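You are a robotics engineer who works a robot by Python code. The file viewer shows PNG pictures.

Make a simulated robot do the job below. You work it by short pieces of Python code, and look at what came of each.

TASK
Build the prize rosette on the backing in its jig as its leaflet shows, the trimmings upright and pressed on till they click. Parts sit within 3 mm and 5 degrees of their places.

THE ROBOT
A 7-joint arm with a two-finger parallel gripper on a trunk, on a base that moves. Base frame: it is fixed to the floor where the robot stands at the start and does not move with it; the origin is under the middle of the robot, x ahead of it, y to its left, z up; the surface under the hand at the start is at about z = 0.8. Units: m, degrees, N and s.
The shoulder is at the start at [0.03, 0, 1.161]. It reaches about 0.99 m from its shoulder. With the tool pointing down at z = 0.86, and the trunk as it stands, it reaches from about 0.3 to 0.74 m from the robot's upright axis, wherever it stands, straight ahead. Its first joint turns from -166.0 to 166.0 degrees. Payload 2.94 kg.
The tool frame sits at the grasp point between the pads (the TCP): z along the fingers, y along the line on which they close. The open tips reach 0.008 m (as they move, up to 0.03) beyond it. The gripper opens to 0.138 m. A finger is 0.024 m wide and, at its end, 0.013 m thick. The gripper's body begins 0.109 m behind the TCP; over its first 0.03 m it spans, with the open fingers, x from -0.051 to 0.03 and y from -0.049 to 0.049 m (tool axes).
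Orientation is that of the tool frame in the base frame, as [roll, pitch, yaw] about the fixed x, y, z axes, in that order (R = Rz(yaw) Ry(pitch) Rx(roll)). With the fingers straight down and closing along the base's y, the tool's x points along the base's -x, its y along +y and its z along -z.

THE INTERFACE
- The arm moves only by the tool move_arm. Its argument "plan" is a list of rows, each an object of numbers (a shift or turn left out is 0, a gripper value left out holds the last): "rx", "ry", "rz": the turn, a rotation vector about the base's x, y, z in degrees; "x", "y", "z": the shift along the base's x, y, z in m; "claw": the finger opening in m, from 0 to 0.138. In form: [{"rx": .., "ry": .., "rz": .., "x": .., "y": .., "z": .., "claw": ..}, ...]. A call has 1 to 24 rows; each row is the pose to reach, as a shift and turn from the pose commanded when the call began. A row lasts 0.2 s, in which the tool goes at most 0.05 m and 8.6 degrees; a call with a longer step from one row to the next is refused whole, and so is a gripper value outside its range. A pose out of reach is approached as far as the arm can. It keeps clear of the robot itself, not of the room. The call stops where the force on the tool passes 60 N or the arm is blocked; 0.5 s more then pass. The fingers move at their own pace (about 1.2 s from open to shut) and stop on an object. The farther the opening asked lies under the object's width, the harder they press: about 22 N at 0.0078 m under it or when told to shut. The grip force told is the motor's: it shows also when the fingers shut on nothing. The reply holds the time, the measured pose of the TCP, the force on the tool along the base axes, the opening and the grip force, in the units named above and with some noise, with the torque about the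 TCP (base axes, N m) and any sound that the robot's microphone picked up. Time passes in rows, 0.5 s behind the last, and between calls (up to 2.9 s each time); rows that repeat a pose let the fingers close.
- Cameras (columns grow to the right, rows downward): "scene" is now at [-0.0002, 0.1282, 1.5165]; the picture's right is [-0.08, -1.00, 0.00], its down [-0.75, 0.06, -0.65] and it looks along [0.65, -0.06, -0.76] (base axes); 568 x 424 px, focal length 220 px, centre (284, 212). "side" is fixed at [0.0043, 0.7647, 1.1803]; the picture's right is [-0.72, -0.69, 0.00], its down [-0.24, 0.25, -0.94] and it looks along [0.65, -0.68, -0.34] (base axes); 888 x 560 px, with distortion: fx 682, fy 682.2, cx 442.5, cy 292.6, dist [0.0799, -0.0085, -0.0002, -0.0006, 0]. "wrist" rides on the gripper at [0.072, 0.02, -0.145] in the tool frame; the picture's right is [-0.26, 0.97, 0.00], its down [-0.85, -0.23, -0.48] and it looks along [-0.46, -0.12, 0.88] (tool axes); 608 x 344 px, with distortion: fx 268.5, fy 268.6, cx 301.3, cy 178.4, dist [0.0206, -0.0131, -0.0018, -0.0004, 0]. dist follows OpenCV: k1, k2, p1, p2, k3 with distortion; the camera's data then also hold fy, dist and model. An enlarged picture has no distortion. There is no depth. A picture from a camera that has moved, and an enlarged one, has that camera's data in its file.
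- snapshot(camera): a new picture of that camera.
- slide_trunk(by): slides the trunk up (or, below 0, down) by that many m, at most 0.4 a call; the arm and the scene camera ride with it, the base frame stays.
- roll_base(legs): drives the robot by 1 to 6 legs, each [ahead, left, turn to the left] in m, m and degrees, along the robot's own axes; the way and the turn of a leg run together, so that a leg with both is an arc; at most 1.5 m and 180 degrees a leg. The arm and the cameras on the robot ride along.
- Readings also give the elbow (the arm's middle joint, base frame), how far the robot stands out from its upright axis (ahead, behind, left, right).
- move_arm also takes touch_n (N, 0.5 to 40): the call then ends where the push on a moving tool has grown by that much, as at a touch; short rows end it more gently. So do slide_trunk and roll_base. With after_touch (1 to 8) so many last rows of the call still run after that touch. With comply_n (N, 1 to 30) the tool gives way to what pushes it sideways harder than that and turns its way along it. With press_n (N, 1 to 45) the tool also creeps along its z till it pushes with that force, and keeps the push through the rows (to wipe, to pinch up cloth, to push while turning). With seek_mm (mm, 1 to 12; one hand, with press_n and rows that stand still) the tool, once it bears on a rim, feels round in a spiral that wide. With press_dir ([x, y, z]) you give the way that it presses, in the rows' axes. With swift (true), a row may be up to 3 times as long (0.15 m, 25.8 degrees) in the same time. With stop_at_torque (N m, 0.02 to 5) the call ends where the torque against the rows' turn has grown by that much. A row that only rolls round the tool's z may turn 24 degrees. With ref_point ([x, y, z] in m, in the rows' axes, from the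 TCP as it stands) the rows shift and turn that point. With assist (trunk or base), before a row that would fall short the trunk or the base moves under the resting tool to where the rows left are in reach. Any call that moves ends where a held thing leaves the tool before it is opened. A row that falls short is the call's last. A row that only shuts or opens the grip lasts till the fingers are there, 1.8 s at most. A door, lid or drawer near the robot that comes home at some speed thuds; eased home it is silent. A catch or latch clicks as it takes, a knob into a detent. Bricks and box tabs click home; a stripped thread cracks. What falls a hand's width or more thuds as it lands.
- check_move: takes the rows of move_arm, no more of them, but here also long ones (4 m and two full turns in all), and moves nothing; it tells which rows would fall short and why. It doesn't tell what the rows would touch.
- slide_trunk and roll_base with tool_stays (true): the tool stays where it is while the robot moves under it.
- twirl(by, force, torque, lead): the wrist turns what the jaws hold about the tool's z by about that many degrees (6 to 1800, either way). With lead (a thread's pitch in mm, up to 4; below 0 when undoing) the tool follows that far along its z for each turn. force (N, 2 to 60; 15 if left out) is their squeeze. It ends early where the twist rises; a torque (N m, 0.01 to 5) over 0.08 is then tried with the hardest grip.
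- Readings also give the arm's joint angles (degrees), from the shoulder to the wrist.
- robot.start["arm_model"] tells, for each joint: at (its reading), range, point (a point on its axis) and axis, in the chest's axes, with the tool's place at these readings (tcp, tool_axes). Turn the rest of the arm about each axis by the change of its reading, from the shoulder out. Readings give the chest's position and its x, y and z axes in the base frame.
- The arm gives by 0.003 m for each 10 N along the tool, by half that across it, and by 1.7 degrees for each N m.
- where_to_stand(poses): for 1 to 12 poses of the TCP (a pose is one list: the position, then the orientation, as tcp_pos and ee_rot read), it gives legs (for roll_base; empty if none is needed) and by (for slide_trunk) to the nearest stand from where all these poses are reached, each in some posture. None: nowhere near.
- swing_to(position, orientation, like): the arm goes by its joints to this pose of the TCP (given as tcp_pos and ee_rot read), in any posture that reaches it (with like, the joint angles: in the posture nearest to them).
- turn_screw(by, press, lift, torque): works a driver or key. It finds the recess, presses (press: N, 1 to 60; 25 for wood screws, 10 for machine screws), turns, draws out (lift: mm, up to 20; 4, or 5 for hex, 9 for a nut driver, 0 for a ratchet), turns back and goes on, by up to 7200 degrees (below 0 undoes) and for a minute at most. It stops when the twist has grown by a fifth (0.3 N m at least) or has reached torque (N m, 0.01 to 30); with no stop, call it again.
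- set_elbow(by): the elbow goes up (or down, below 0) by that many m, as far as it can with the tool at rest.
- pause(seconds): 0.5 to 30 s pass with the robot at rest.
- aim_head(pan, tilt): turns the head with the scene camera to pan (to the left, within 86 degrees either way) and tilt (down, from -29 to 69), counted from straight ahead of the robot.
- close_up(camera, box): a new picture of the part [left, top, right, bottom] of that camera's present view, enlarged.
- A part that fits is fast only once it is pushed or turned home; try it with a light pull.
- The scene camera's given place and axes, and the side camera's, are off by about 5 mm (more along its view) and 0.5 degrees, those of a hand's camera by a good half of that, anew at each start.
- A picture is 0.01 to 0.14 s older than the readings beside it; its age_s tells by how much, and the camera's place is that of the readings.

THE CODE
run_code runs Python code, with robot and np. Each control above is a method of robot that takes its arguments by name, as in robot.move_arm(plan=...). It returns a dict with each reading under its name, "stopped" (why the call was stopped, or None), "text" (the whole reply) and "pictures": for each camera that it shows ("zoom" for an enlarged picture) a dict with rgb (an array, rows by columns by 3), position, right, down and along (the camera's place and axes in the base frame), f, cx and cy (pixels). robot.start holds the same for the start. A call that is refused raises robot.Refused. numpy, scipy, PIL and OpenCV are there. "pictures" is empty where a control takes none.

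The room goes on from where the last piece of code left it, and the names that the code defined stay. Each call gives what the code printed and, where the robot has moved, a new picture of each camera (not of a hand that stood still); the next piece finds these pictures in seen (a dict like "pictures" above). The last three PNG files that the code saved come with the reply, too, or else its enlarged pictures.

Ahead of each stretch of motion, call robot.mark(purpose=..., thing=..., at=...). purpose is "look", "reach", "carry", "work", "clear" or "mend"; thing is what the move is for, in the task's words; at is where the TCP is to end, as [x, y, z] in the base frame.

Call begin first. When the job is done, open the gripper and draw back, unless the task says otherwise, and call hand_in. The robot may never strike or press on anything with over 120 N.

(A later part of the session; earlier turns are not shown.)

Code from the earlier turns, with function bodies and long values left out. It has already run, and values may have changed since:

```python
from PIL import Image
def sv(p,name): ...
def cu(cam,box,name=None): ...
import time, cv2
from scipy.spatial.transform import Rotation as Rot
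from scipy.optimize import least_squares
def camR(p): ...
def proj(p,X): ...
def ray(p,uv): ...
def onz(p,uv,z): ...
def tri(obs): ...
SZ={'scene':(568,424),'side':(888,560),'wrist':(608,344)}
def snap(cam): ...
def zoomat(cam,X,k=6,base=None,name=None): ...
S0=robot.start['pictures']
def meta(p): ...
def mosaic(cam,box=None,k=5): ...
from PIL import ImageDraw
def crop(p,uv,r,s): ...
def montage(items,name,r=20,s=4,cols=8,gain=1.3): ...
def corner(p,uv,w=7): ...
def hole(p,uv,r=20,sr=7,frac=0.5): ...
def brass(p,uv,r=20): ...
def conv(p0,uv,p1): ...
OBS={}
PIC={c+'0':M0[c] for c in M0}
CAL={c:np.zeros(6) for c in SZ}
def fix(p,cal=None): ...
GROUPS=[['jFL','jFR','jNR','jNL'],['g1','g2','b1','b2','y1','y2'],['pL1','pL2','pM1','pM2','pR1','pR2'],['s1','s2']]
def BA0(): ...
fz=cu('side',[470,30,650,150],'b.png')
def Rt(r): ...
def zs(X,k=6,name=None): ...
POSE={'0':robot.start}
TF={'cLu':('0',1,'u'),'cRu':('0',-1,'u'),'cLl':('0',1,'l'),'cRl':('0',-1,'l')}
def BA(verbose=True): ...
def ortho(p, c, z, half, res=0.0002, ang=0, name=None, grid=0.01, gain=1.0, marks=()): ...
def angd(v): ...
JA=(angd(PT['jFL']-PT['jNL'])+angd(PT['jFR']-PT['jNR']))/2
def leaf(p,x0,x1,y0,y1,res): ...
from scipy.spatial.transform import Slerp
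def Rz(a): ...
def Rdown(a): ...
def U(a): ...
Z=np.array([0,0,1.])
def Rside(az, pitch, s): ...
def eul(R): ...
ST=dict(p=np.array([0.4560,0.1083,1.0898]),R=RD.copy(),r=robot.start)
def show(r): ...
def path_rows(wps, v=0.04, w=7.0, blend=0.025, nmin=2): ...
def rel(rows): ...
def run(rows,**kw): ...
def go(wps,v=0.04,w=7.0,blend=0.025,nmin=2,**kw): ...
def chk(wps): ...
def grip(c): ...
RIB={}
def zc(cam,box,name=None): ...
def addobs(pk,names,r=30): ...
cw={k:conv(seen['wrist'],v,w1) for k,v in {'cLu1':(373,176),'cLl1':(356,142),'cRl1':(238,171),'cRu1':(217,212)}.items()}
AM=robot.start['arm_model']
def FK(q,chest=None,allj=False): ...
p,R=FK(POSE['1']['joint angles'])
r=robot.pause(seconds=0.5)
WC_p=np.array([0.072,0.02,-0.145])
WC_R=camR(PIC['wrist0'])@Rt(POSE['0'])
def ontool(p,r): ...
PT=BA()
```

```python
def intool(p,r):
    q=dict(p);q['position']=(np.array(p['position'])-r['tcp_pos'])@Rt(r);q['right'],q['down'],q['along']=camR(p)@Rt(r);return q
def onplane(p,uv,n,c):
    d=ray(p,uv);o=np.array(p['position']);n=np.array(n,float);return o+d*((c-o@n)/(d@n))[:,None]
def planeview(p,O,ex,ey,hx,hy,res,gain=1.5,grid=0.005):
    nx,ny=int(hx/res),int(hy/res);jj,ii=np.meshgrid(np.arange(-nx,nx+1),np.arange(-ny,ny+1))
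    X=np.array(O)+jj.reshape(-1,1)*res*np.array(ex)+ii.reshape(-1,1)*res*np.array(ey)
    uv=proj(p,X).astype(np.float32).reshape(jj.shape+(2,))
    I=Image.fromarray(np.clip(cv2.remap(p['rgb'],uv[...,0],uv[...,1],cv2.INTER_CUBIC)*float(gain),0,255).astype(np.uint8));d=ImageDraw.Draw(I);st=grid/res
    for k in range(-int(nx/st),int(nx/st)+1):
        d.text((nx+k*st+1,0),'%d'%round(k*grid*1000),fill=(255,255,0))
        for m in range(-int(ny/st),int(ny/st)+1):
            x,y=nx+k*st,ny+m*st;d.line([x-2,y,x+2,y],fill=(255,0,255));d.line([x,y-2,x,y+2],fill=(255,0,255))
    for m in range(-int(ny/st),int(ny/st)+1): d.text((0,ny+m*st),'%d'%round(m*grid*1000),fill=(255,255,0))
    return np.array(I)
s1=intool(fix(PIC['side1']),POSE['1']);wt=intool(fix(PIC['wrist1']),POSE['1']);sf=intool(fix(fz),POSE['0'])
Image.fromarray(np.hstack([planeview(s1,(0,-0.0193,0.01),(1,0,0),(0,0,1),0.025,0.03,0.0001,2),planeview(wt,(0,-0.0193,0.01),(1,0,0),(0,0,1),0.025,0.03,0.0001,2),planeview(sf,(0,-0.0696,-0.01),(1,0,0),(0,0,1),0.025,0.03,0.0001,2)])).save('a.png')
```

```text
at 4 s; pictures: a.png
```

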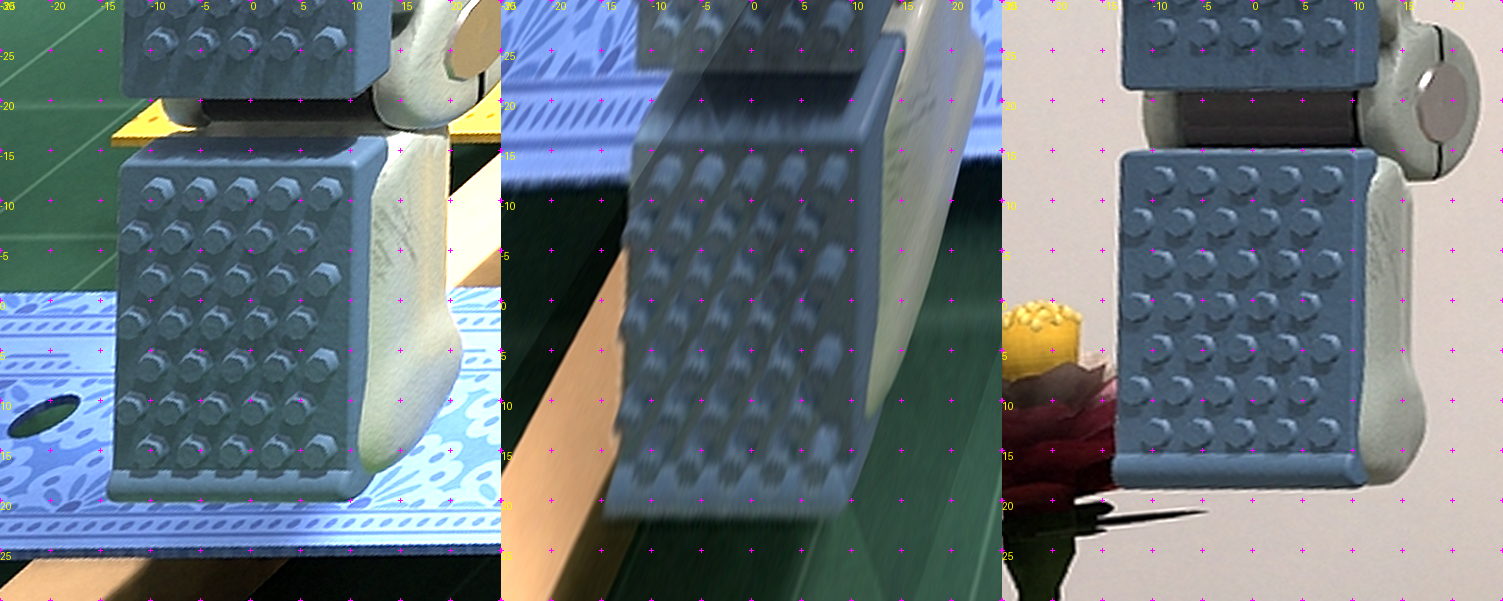

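```python
import inspect
ANCH=[('cLl','0',0,0.0132),('cRl','0',0,0.0132),('cLl1','1',0,0.0132),('cRl1','1',0,0.0132),('cLl','0',2,-0.029),('cRl','0',2,-0.029)]
def BA(verbose=True):
    names=sorted({k for k,_ in OBS if sum(1 for a,b in OBS if a==k)>1})
    X0=np.array([tri([(fix(PIC[b]),uv) for (a,b),uv in OBS.items() if a==k])[0] for k in names]);ix={k:i for i,k in enumerate(names)}
    cams=list(SZ);byp={b:[a for (a,bb) in OBS if bb==b and a in ix] for b in PIC};byp={b:v for b,v in byp.items() if v}
    wk=[b for b in byp if b.startswith('wrist')];nw=6*len(wk)
    def f(x,det=False):
        cal={c:x[6*i:6*i+6] for i,c in enumerate(cams)};X=x[18+nw:].reshape(-1,3);r=[];D={};dw=dict(zip(wk,x[18:18+nw].reshape(-1,6)))
        TP={s:(np.array(v['tcp_pos']),Rt(v)) for s,v in POSE.items()}
        for b,d in dw.items():
            s=b[5:];TP[s]=(TP[s][0]+d[:3],Rot.from_rotvec(d[3:]).as_matrix()@TP[s][1]);r+=list(d/np.array([.0002]*3+[.001]*3))
        for b,ns in byp.items():
            p=PIC[b]
            if b in dw:
                t,R=TP[b[5:]];p=dict(p);p['position']=t+R@WC_p;p['right'],p['down'],p['along']=WC_R@R.T
            p=fix(p,cal);XX=X[[ix[a] for a in ns]];e=proj(p,XX)-np.array([OBS[(a,b)] for a in ns])
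            dist=(XX-p['position'])@p['along'];sg=np.hypot(0.4,0.0001*p['f']/dist)
            r+=list((e/sg[:,None]).ravel());D[b]={a:round(float(np.linalg.norm(ee)*d/p['f']*1000),2) for a,ee,d in zip(ns,e,dist)}
        if det: return D
        for c in cams: r+=list(cal[c]/((0.6 if c=='wrist' else 1)*np.array([.004,.004,.007,.007,.007,.007])))
        for g in GROUPS:
            z=np.array([X[ix[k],2] for k in g if k in ix]);r+=list((z-z.mean())/0.0001)
        tl=lambda k,s:(X[ix[k]]-TP[s][0])@TP[s][1]
        for a,(s,sg,j) in TF.items():
            if sg<0 or a not in ix: continue
            b=[k for k,v in TF.items() if v==(s,-1,j)]
            if not b or b[0] not in ix: continue
            A=tl(a,s);B=tl(b[0],s);r+=[(A[0]-B[0])/.0003,(A[1]+B[1])/.0004,(A[2]-B[2])/.0003]
        for k,s,i,v in ANCH: r.append((tl(k,s)[i]-v)/0.0006)
        return np.array(r)
    s=least_squares(f,np.r_[np.concatenate([CAL[c] for c in cams]),np.zeros(nw),X0.ravel()],x_scale=0.001)
    for i,c in enumerate(cams): CAL[c]=s.x[6*i:6*i+6];print(c,CAL[c][:3]*1000,np.degrees(CAL[c][3:]))
    print('rms',np.sqrt(np.mean(s.fun**2)),np.abs(s.fun).max())
    if verbose: print({b:{k:v for k,v in d.items() if v>0.25} for b,d in f(s.x,True).items()})
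    return {k:s.x[18+nw:].reshape(-1,3)[i] for k,i in ix.items()}
PT=BA()
for k in ['D1','D2','pM1','jFL','g1','s1']:print(k,PT[k])
JA0=JA;JA=(angd(PT['jFL']-PT['jNL'])+angd(PT['jFR']-PT['jNR']))/2;print(JA)
for k in RIB:
    RIB[k]['ang']+=JA-JA0;RIB[k]['grasp']=(PT[k+'1']+PT[k+'2'])/2-U(RIB[k]['ang'])*0.063
print(RIB)
def sync(r=None):
    r=r or ST['r'];ST['p']=np.array(r['tcp_pos'],float)
ST['p']=np.array([0.46585,0.47725,0.8611])
g=RIB['g'];tp=g['grasp']+Z*(0.030-0.0039)
assert np.linalg.norm((tp-ST['p'])[:2])<0.005
r=go([(tp+Z*0.012,Rdown(g['ang'])),(tp,Rdown(g['ang']))],v=0.008,blend=0.004,touch_n=4)
if not r['stopped']: r=grip(0.026)
```

```text
scene [-0.807   2.6913  1.2678] [-0.3945  0.014  -0.1824]
side [ 0.5431 -1.8609  0.3223] [0.23   0.0086 0.1569]
wrist [0.9671 2.1099 3.9004] [-0.2136  0.2436 -0.07  ]
rms 0.35163005939019065 1.1765237784956974
{'side0': {}, 'scene0': {}, 'wrist0': {}, 'sidef': {}, 'wrist1': {}, 'side1': {}}
D1 [0.8773 0.0015 0.8303]
D2 [ 0.7065 -0.1511  0.8305]
pM1 [0.5944 0.2461 0.8079]
jFL [0.6843 0.3604 0.8054]
g1 [0.5412 0.4923 0.8139]
s1 [ 0.5267 -0.029   0.803 ]
12.526423111391667
{'g': {'ang': 11.654598106179298, 'grasp': array([0.4687, 0.4773, 0.8139])}, 'b': {'ang': 12.526423111391663, 'grasp': array([0.474 , 0.4282, 0.8139])}, 'y': {'ang': 12.526423111391672, 'grasp': array([0.4858, 0.3755, 0.814 ])}}
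t 5.5 stopped None tcp [0.4691, 0.4775, 0.84] rot [179.9, 0.0, -168.3] F [-0.7, -0.4, 0.4] T [0.02, -0.02, 0.03] gap 0.0371 gf 0.1 q [-46.8, 65.1, 1.3, 59.3, -1.3, 55.7, 36.5]
  > joints allow a turn about the tool's z of: [160.0, -230.0]
  err mm [0.4271 0.1813 0.0207] deg [0.0979 0.0202 0.0454]
t 6.8 stopped None tcp [0.4691, 0.4775, 0.84] rot [179.9, 0.0, -168.3] F [0.3, 0.1, -0.8] T [-0.02, 0.02, 0.01] gap 0.0318 gf 13.5 q [-46.8, 65.1, 1.3, 59.3, -1.3, 55.6, 36.5]
  > mean force: [0.05, 0.0, -0.09]
  > joints allow a turn about the tool's z of: [160.0, -230.0]
  err mm [0.4271 0.1813 0.0207] deg [0.0979 0.0202 0.0454]
at 7 s; pictures: scene, wrist, side
```

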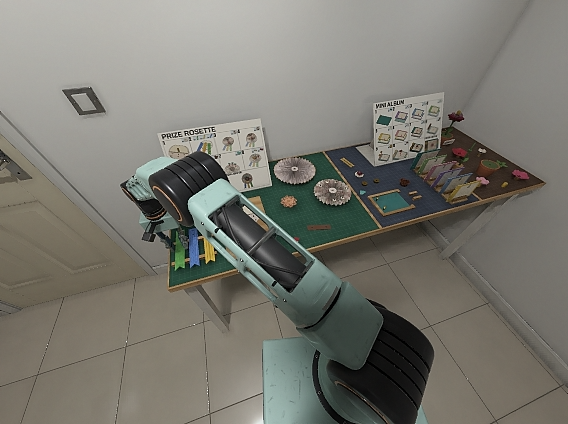

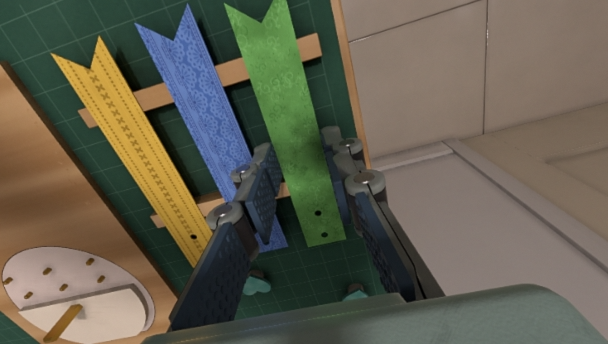

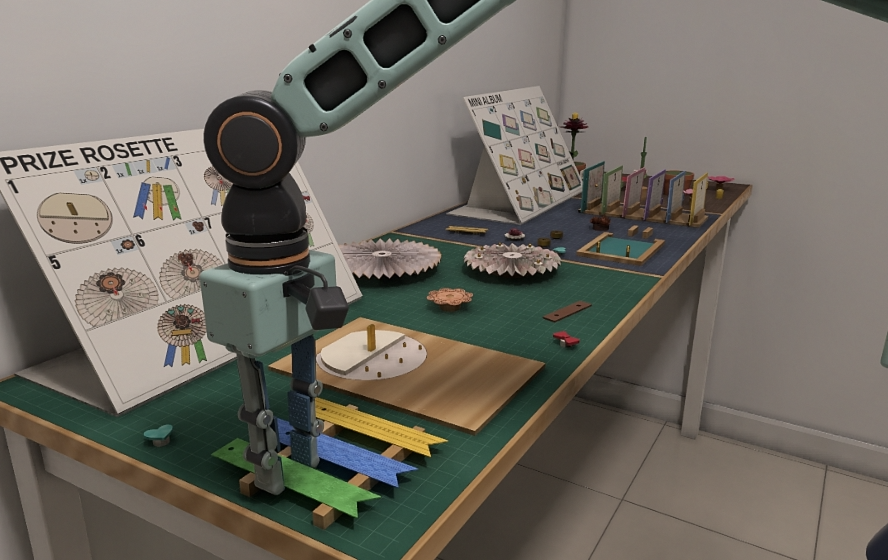

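```python
def wcam(r=None):
    p=dict(meta(S0['wrist']));p['cam']='wrist';return fix(ontool(p,r or ST['r']))
def zw(X,k=4,name=None):
    p=zoomat('wrist',X,k,wcam(),name);p['cam']='wrist';return ontool(p,ST['r'])
def zs(X,k=6,name=None):
    p=zoomat('side',X,k,fix(S0['side']),name);p['cam']='side';return p
def totool(X,r=None): r=r or ST['r'];return (np.array(X)-r['tcp_pos'])@Rt(r)
def toworld(x,r=None): r=r or ST['r'];return np.array(x)@Rt(r).T+r['tcp_pos']
def fl(v): return [round(float(x),4) for x in v]
ZJ=PT['jFL'][2]
def rib_inhand(k):
    w=fix(zw((PT[k+'1']+PT[k+'2'])/2));H=np.array([onz(w,hole(w,proj(w,PT[k+i])[0],30),PT[k+i][2])[0] for i in '12'])
    h=totool(H);print('holes in tool',h*1000);return h
def rib_carry(k,s,h,name):
    an=JA+{'L':-11.05,'M':0,'R':11.05}[s];R=Rdown(an);pm=(PT['p'+s+'1']+PT['p'+s+'2'])/2
    tp=np.r_[pm[:2],ZJ+0.0115]-R@h.mean(0)
    robot.mark(purpose='carry',thing=name,at=fl(tp-Z*0.007));sync()
    go([(ST['p']+Z*0.03-U(JA)*0.004,ST['R']),(tp+Z*0.03-U(JA)*0.015,R),(tp,R)],v=0.03,blend=0.02)
def rib_check(s,h):
    Hw=toworld(h);w=fix(zw(Hw.mean(0),4,'a.png'));sd=fix(zs(Hw.mean(0),8,'b.png'));H=[];it=[]
    for X in Hw:
        a=hole(w,proj(w,X)[0],30);b=proj(sd,X)[0];it+=[('w',w,proj(w,X)[0]),('s',sd,b)]
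    montage(it,'c.png',r=30,s=5)
    print('pred holes - pegs mm',(Hw-np.array([PT['p'+s+'1'],PT['p'+s+'2']]))*1000);return w,sd
h=rib_inhand('g');rib_carry('g','R',h,'green ribbon');w,sd=rib_check('R',h)
```

```text
holes in tool [[-73.4157  -0.1094  26.1166]
 [-51.3814  -0.1157  26.1244]]
t 10.2 stopped None tcp [0.5368, 0.1775, 0.8434] rot [-179.7, -0.1, -156.5] F [-0.4, 0.8, 0.1] T [0.04, 0.03, 0.03] gap 0.0318 gf 13.3 q [-16.5, 49.3, 4.1, 92.8, -5.5, 38.2, 0.0]
  > joints allow a turn about the tool's z of: [220.0, -210.0]
  err mm [0.7722 0.2971 0.4102] deg [-0.315  -0.0281 -0.0762]
pred holes - pegs mm [[0.8365 0.0885 9.1457]
 [0.7994 0.0657 9.1704]]
at 10 s; pictures: scene, wrist, side, a.png, b.png, c.png
```

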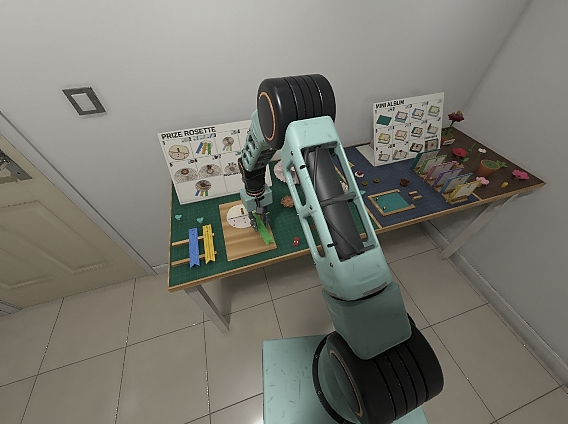

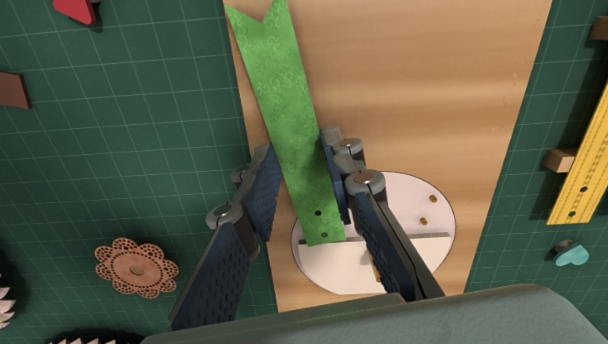

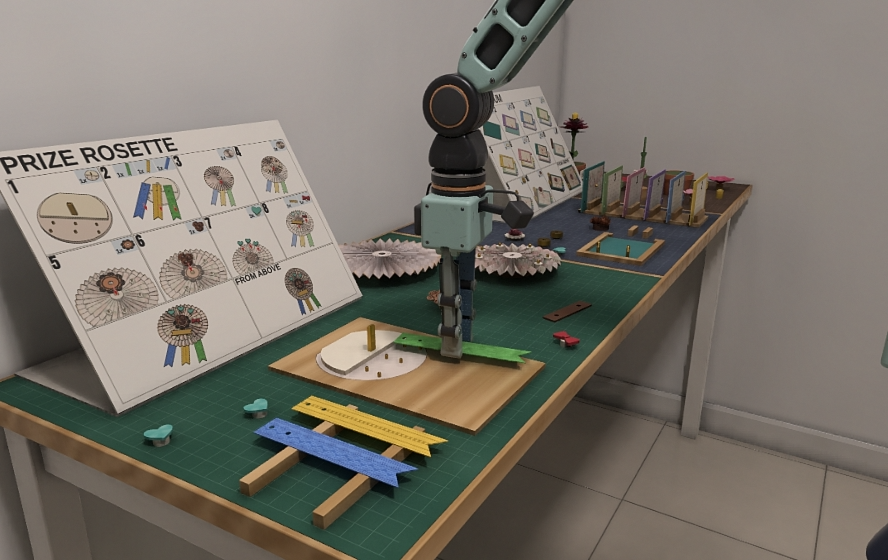

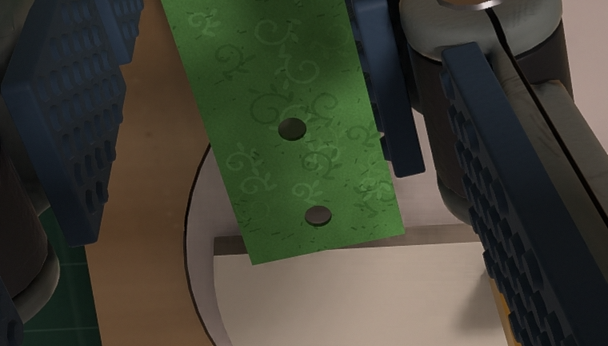

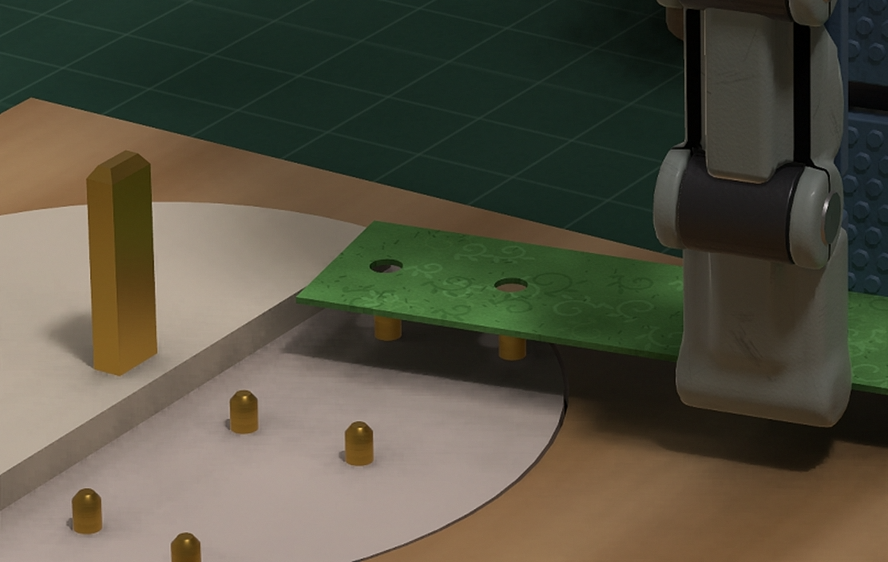

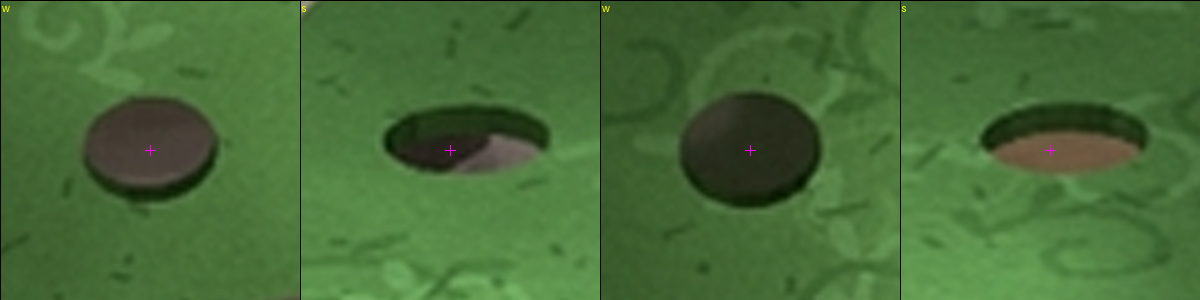

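```python
def lm_err(names,k=5):
    out=[]
    for n in names:
        w=fix(zw(PT[n],k));uv=proj(w,PT[n])[0]
        q=brass(w,uv,40) if n[0] in 'pq' else hole(w,uv,40)
        e=onz(w,q,PT[n][2])[0]-PT[n];out.append(e);print(n,'seen - map mm',e[:2]*1000)
    return np.array(out)
e=lm_err(['pL1','pL2','y1','y2'])
Hw=toworld(h)
for i,d in enumerate([(3.3,-2.2),(2.9,-2.4)]):
    X,res=tri([(w,proj(w,Hw[i])[0]),(sd,proj(sd,Hw[i])[0]+d)]);print((X-PT['pR%d'%(i+1)])*1000,res)
print(w['given'],ST['p'])
```

```text
pL1 seen - map mm [-0.0024 -0.0555]
pL2 seen - map mm [ 0.1494 -0.0434]
y1 seen - map mm [0.2669 0.1338]
y2 seen - map mm [0.2857 0.1932]
[ 0.2843 -0.0704  9.7129] [0.07302274291964578, 0.07302274291968001]
[ 0.3245 -0.0617  9.7466] [0.06471415975691815, 0.06471415975687367]
{'position': array([0.4636, 0.1678, 0.9892]), 'right': array([-0.1456,  0.9893, -0.0051]), 'down': array([0.8695, 0.1304, 0.4765]), 'along': array([ 0.4721,  0.0649, -0.8792])} [0.536  0.1772 0.843 ]
at 10 s; pictures: 141_zoom.png, 142_zoom.png, 143_zoom.png
```

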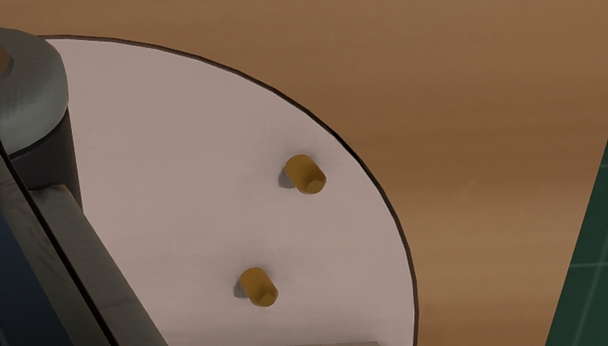

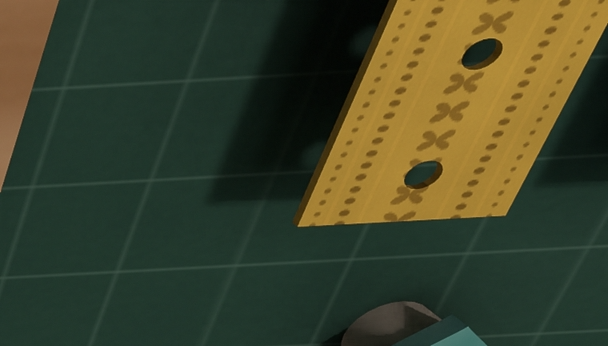

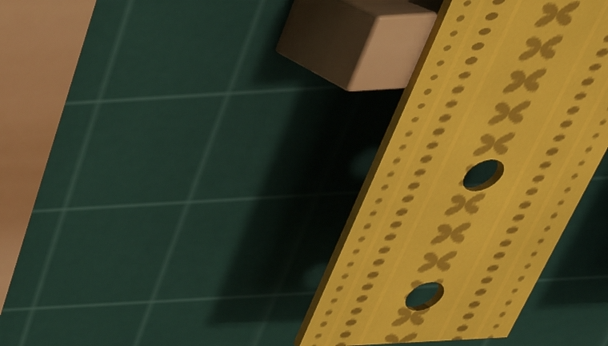

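```python
r=go([(ST['p']+[-0.0002,0,-0.0077],ST['R'])],v=0.003,touch_n=3)
sd=fix(zs(toworld(h).mean(0),8,'b.png'))
```

```text
t 11.4 stopped None tcp [0.5367, 0.1783, 0.8373] rot [-179.7, 0.0, -156.5] F [-1.0, 1.0, 0.3] T [0.0, 0.01, 0.01] gap 0.0318 gf 13.1 q [-16.6, 50.1, 4.0, 92.8, -5.5, 37.4, 0.1]
  > joints allow a turn about the tool's z of: [220.0, -210.0]
  err mm [0.8722 1.0971 2.0102] deg [-0.275  -0.1198 -0.0764]
at 11 s; pictures: scene, wrist, side, b.png
```

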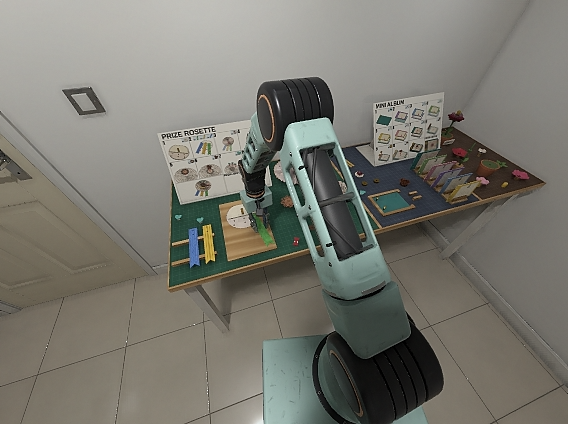

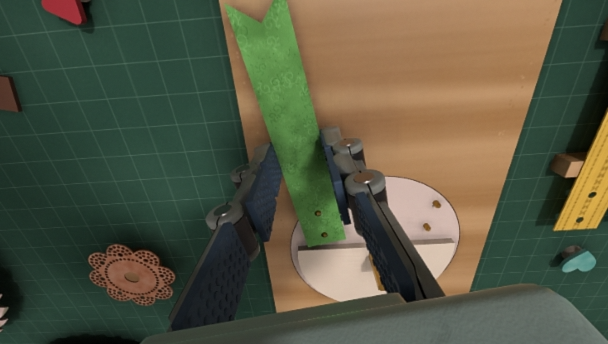

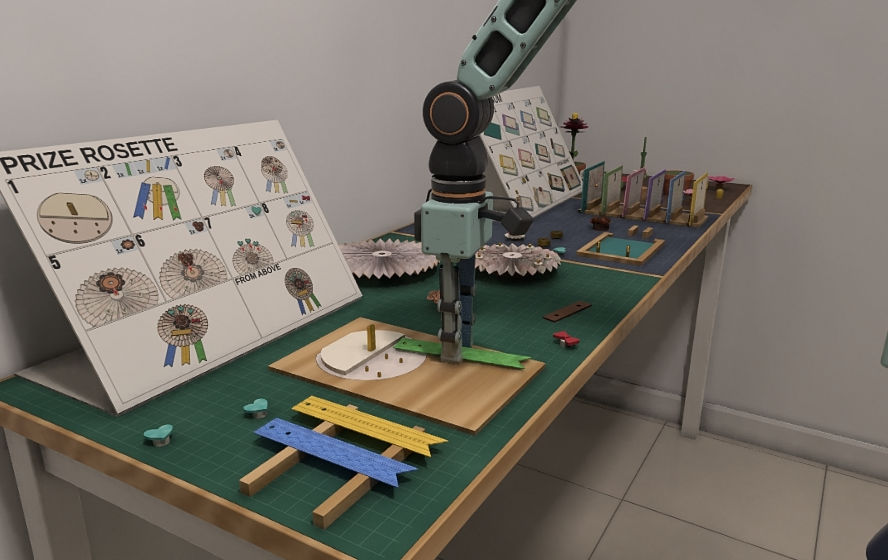

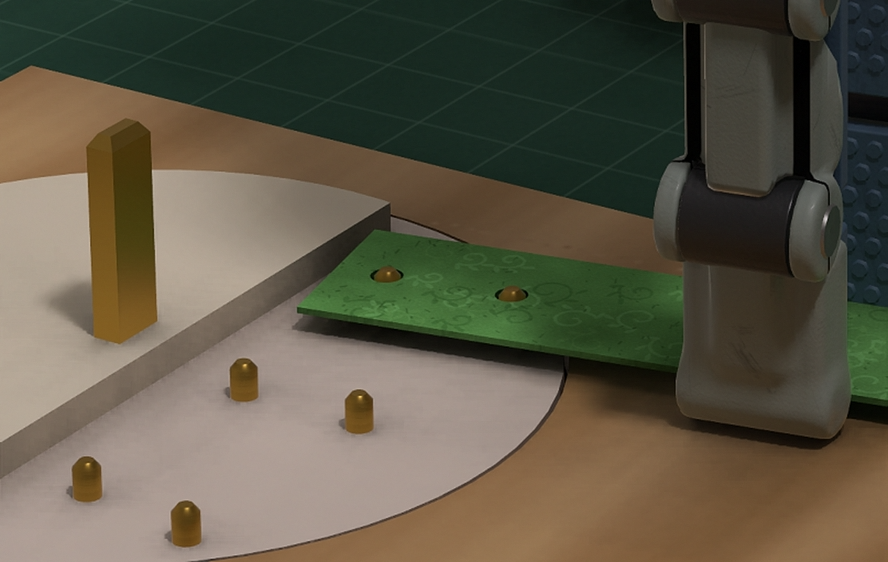

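```python
def release(name,claw,up=0.03):
    robot.mark(purpose='clear',thing=name,at=fl(ST['p']+Z*up));return grip(claw)
def rib_reach(k,name,claw):
    g=RIB[k];tp=g['grasp']+Z*(0.030-0.0039);R=Rdown(g['ang'])
    robot.mark(purpose='reach',thing=name,at=fl(tp))
    go([(ST['p']+Z*0.035,ST['R']),(tp+Z*0.035,R,claw),(tp+Z*0.010,R)],v=0.035,blend=0.02);return tp,R
release('green ribbon',0.038)
tp,R=rib_reach('y','yellow ribbon',0.038)
sd=fix(zs(PT['pR2'],6,'b.png'))
```

```text
t 12.1 stopped None tcp [0.5364, 0.1781, 0.8371] rot [-180.0, 0.1, -156.4] F [0.8, 0.0, 0.5] T [-0.02, -0.01, 0.0] gap 0.0384 gf 0.1 q [-16.3, 50.0, 4.2, 93.0, -5.4, 37.1, -0.2]
  > mean force: [0.26, -0.09, -0.07]
  > joints allow a turn about the tool's z of: [220.0, -210.0]
  err mm [0.5722 0.8971 1.8102] deg [ 0.04   -0.0916  0.0236]
t 14.5 stopped None tcp [0.4871, 0.376, 0.851] rot [-180.0, -0.1, -167.3] F [0.2, 0.4, 0.5] T [-0.01, -0.03, 0.01] gap 0.0384 gf 0.1 q [-38.5, 55.2, 1.5, 78.3, -1.8, 46.7, 27.9]
  > joints allow a turn about the tool's z of: [180.0, -230.0]
  err mm [1.3318 0.4887 0.9269] deg [-0.0218  0.0976  0.1736]
at 14 s; pictures: scene, wrist, side, b.png
```

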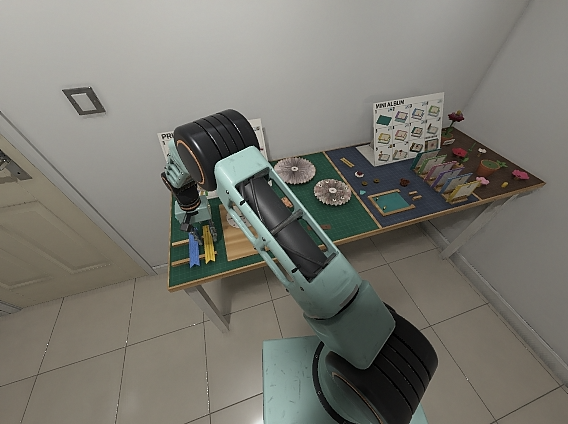

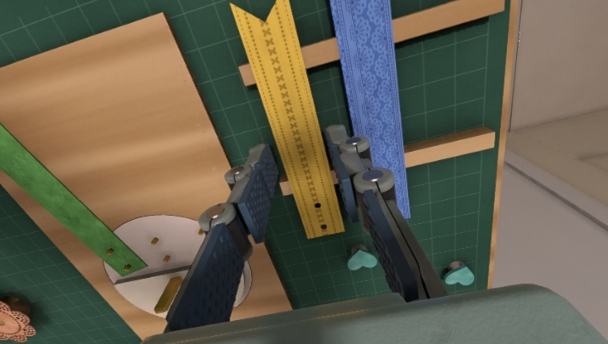

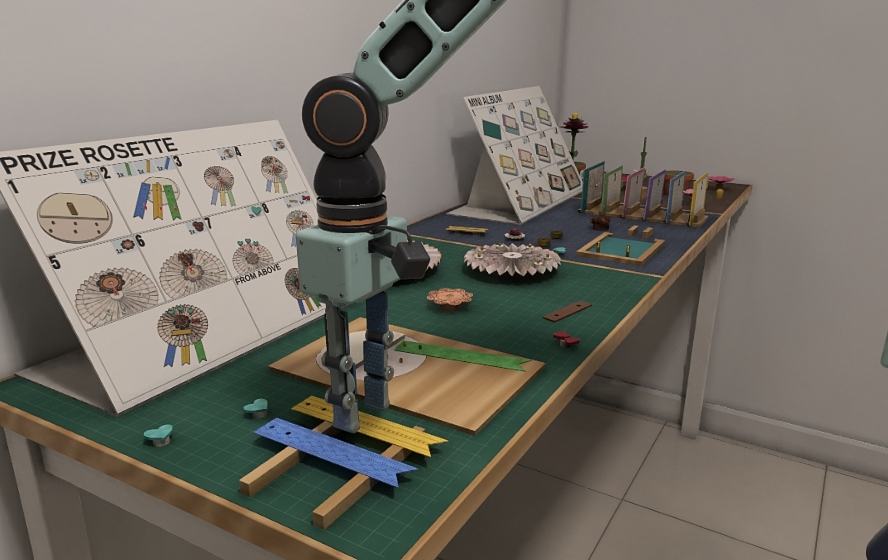

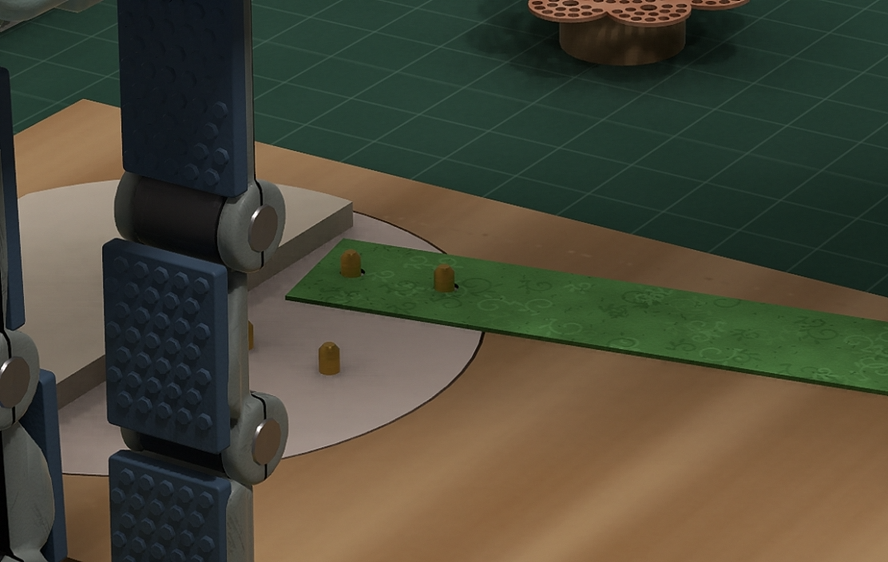

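```python
POSE['2']=ST['r']
PIC['wrist2']=ontool(mosaic('wrist',[100,190,490,300],4),ST['r'])
it=addobs('wrist2',['y1','y2','pM1','pM2']);print()
sync()
r=go([(tp,R)],v=0.006,touch_n=4)
assert not r['stopped']
r=grip(0.026)
assert 0.029<r['finger_gap']<0.034
h=rib_inhand('y');rib_carry('y','M',h,'yellow ribbon');w,sd=rib_check('M',h)
```

```text
y1 [3.2065 3.8329]; y2 [3.4585 3.6424]; pM1 [1.3493 1.5171]; pM2 [1.4849 1.2393]; 
t 15.6 stopped None tcp [0.4843, 0.3748, 0.84] rot [-179.9, -0.1, -167.2] F [-0.3, 0.1, -0.4] T [0.01, -0.03, 0.0] gap 0.0384 gf 0.2 q [-38.6, 56.1, 1.5, 78.7, -1.8, 45.5, 27.9]
  > joints allow a turn about the tool's z of: [180.0, -230.0]
  err mm [-1.4682 -0.7113 -0.0731] deg [-0.1195  0.0756  0.2737]
t 16.7 stopped None tcp [0.4842, 0.3747, 0.8399] rot [-179.9, -0.1, -167.2] F [0.5, 0.2, 0.5] T [-0.01, -0.01, -0.01] gap 0.0318 gf 12.9 q [-38.6, 56.1, 1.5, 78.7, -1.8, 45.5, 27.9]
  > mean force: [-0.21, -0.02, -0.31]
  > joints allow a turn about the tool's z of: [180.0, -230.0]
  err mm [-1.5682 -0.8113 -0.1731] deg [-0.1195  0.0756  0.2737]
holes in tool [[-75.5415  -0.2345  25.7953]
 [-53.4146  -0.2407  25.8343]]
t 19.0 stopped None tcp [0.5204, 0.2296, 0.8425] rot [-179.9, -0.2, -167.2] F [-0.5, -0.7, -0.5] T [0.02, 0.02, -0.03] gap 0.0318 gf 12.8 q [-23.9, 50.1, 1.8, 91.3, -2.3, 38.9, 14.1]
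  > joints allow a turn about the tool's z of: [200.0, -230.0]
  err mm [-0.2231 -0.3559 -0.1841] deg [-0.1414  0.1732  0.2738]
pred holes - pegs mm [[-0.3236 -0.0382  8.493 ]
 [-0.4119 -0.2002  8.5092]]
at 19 s; pictures: scene, wrist, side, a.png, b.png, c.png
```

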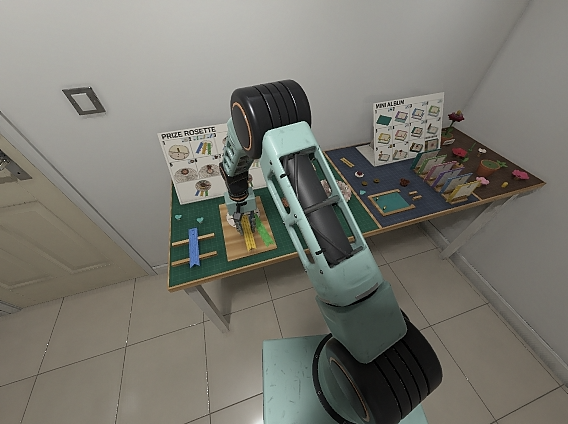

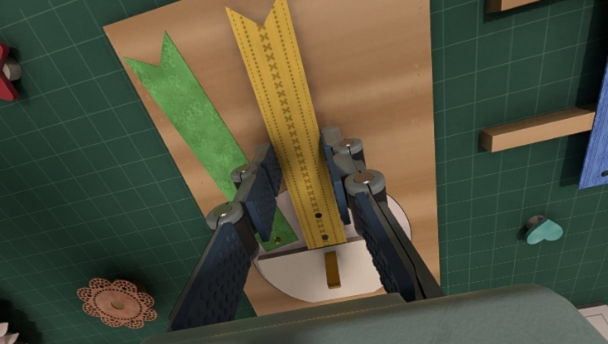

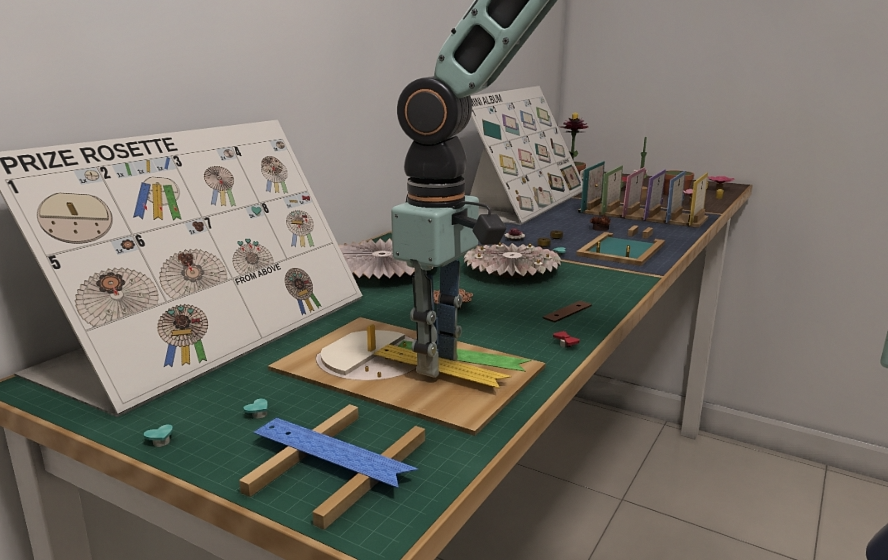

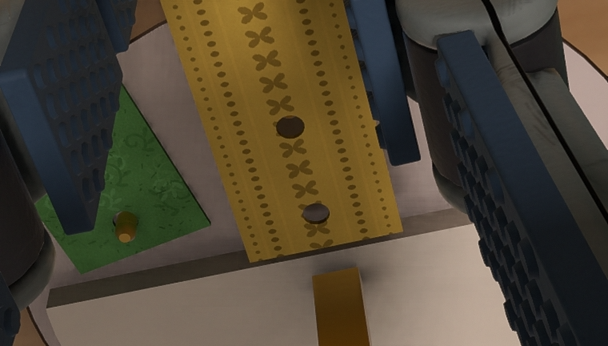

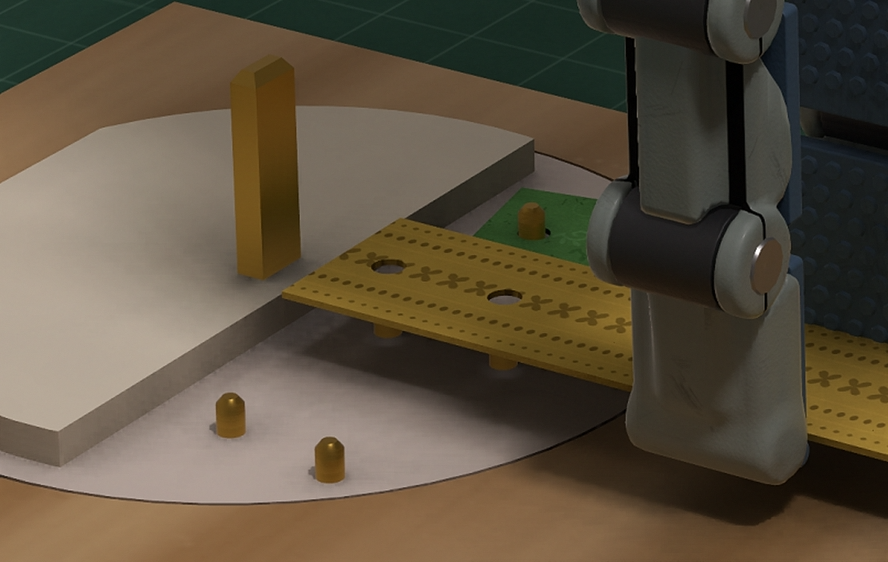

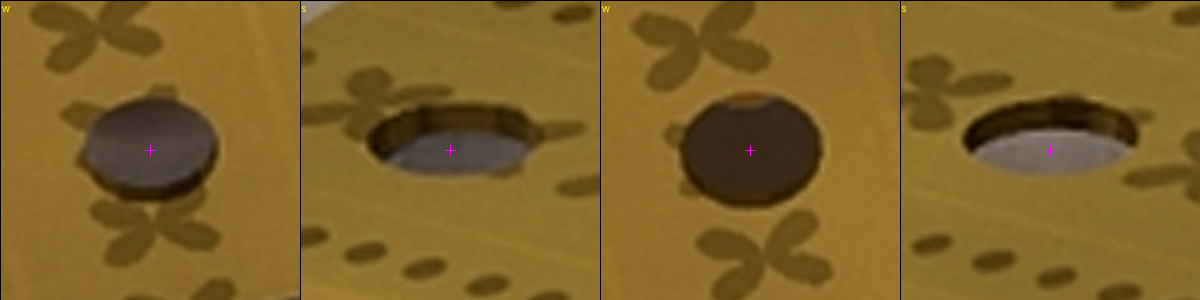

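```python
r=go([(ST['p']+[0.0003,0.0001,-0.0066],ST['R'])],v=0.003,touch_n=3)
sd=fix(zs(toworld(h).mean(0),8,'b.png'))
```

```text
t 20.9 stopped stopped in row 5: the force on the tool changed by as much as was asked; the commanded pose now lies on the row's line, as far along as the tool got tcp [0.5207, 0.2309, 0.8362] rot [-179.9, -0.1, -167.2] F [-0.5, 0.3, 0.9] T [0.04, 0.01, 0.05] gap 0.0318 gf 12.8 q [-23.9, 50.8, 1.8, 91.1, -2.3, 38.2, 14.1]
  > joints allow a turn about the tool's z of: [200.0, -230.0]
  > stopped in row 5: the force on the tool changed by as much as was asked; the commanded pose now lies on the row's line, as far along as the tool got
  err mm [0. 0. 0.] deg [-0.1195  0.0756  0.2737]
at 21 s; pictures: scene, wrist, side, b.png
```

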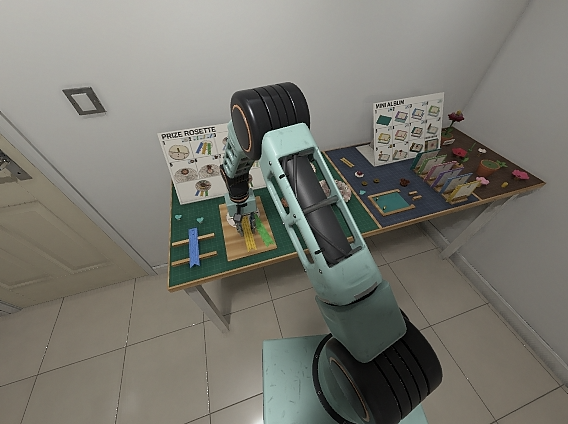

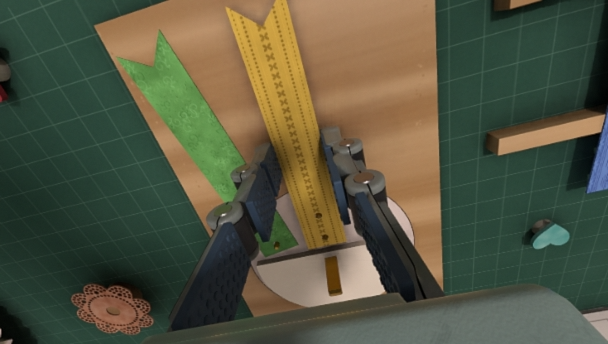

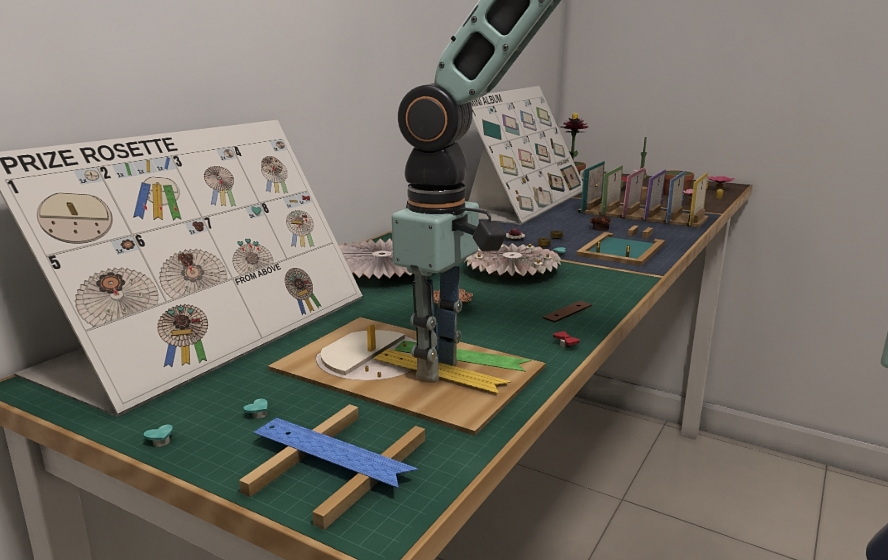

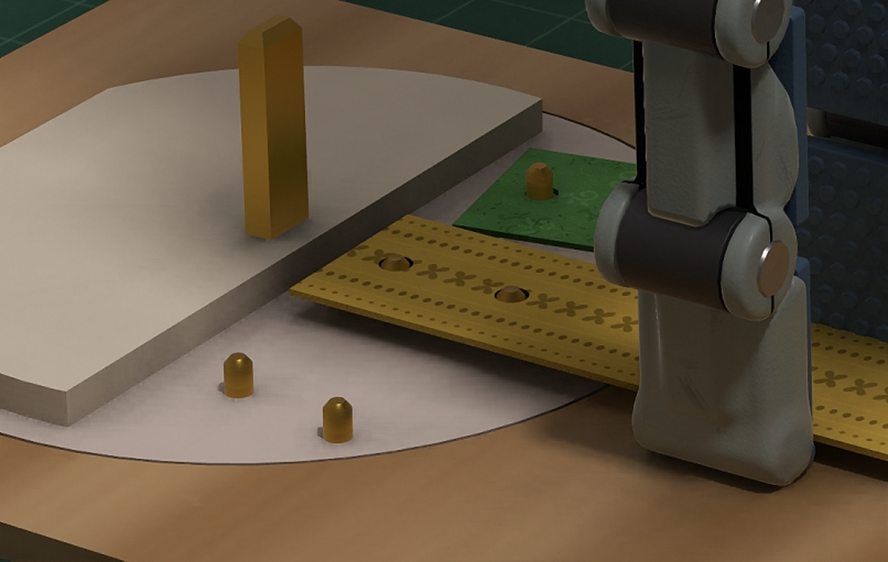

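```python
def run(rows,**kw):
    for i in range(0,len(rows),24):
        ch=rows[i:i+24];r=robot.move_arm(plan=rel(ch),**kw);ST['r']=r
        if 'press_n' in kw or 'comply_n' in kw:
            d=np.array(kw.get('press_dir',ST['R'][:,2]),float);ST['R']=ch[-1][1];b=np.array(ch[-1][0])
            ST['p']=np.array(r['tcp_pos']) if ('comply_n' in kw or 'seek_mm' in kw) else b+d*((r['tcp_pos']-b)@d);break
        if r['stopped']:
            P=[ST['p']]+[np.array(c[0]) for c in ch];RR=[ST['R']]+[c[1] for c in ch];m=np.array(r['tcp_pos']);best=None
            for j in range(len(ch)):
                d=P[j+1]-P[j];t=np.clip((m-P[j])@d/max(d@d,1e-12),0,1);q=P[j]+t*d;e=np.linalg.norm(q-m)
                if best is None or e<best[0]: best=(e,q,Slerp([0,1],Rot.from_matrix(RR[j:j+2]))(t).as_matrix())
            ST['p'],ST['R']=best[1:];break
        ST['p'],ST['R']=np.array(ch[-1][0]),ch[-1][1]
    show(r);print('  err mm',(np.array(r['tcp_pos'])-ST['p'])*1000,'deg',Rot.from_matrix(Rt(r)@ST['R'].T).as_rotvec(degrees=True))
    return r
ST['p']=np.array([0.5209,0.2301,0.8362])
release('yellow ribbon',0.037)
sd=fix(zs(PT['pM2'],8,'b.png'))
tp,R=rib_reach('b','blue ribbon',0.040)
POSE['3']=ST['r']
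PIC['wrist3']=ontool(mosaic('wrist',[250,190,450,300],4),ST['r'])
it=addobs('wrist3',['b1','b2']);print()
```

```text
t 21.5 stopped None tcp [0.5207, 0.2309, 0.8364] rot [-179.9, -0.1, -167.2] F [-0.3, -0.2, 0.3] T [0.01, 0.02, 0.01] gap 0.0373 gf 0.0 q [-23.9, 50.8, 1.8, 91.2, -2.3, 38.2, 14.0]
  > mean force: [-0.27, -0.38, 0.48]
  > joints allow a turn about the tool's z of: [200.0, -230.0]
  err mm [-0.2  0.8  0.2] deg [-0.1195  0.0756  0.2737]
t 24.0 stopped None tcp [0.4749, 0.4292, 0.8502] rot [-179.9, -0.1, -167.2] F [-0.1, 0.2, 0.4] T [0.01, -0.03, 0.0] gap 0.0399 gf 0.0 q [-43.1, 58.9, 1.5, 70.5, -1.7, 50.8, 32.2]
  > joints allow a turn about the tool's z of: [170.0, -230.0]
  err mm [0.8994 1.0198 0.1635] deg [-0.1195  0.0756  0.2737]
b1 [8.0359 5.5539]; b2 [8.3098 5.4771];
at 24 s; pictures: scene, wrist, side, b.png
```

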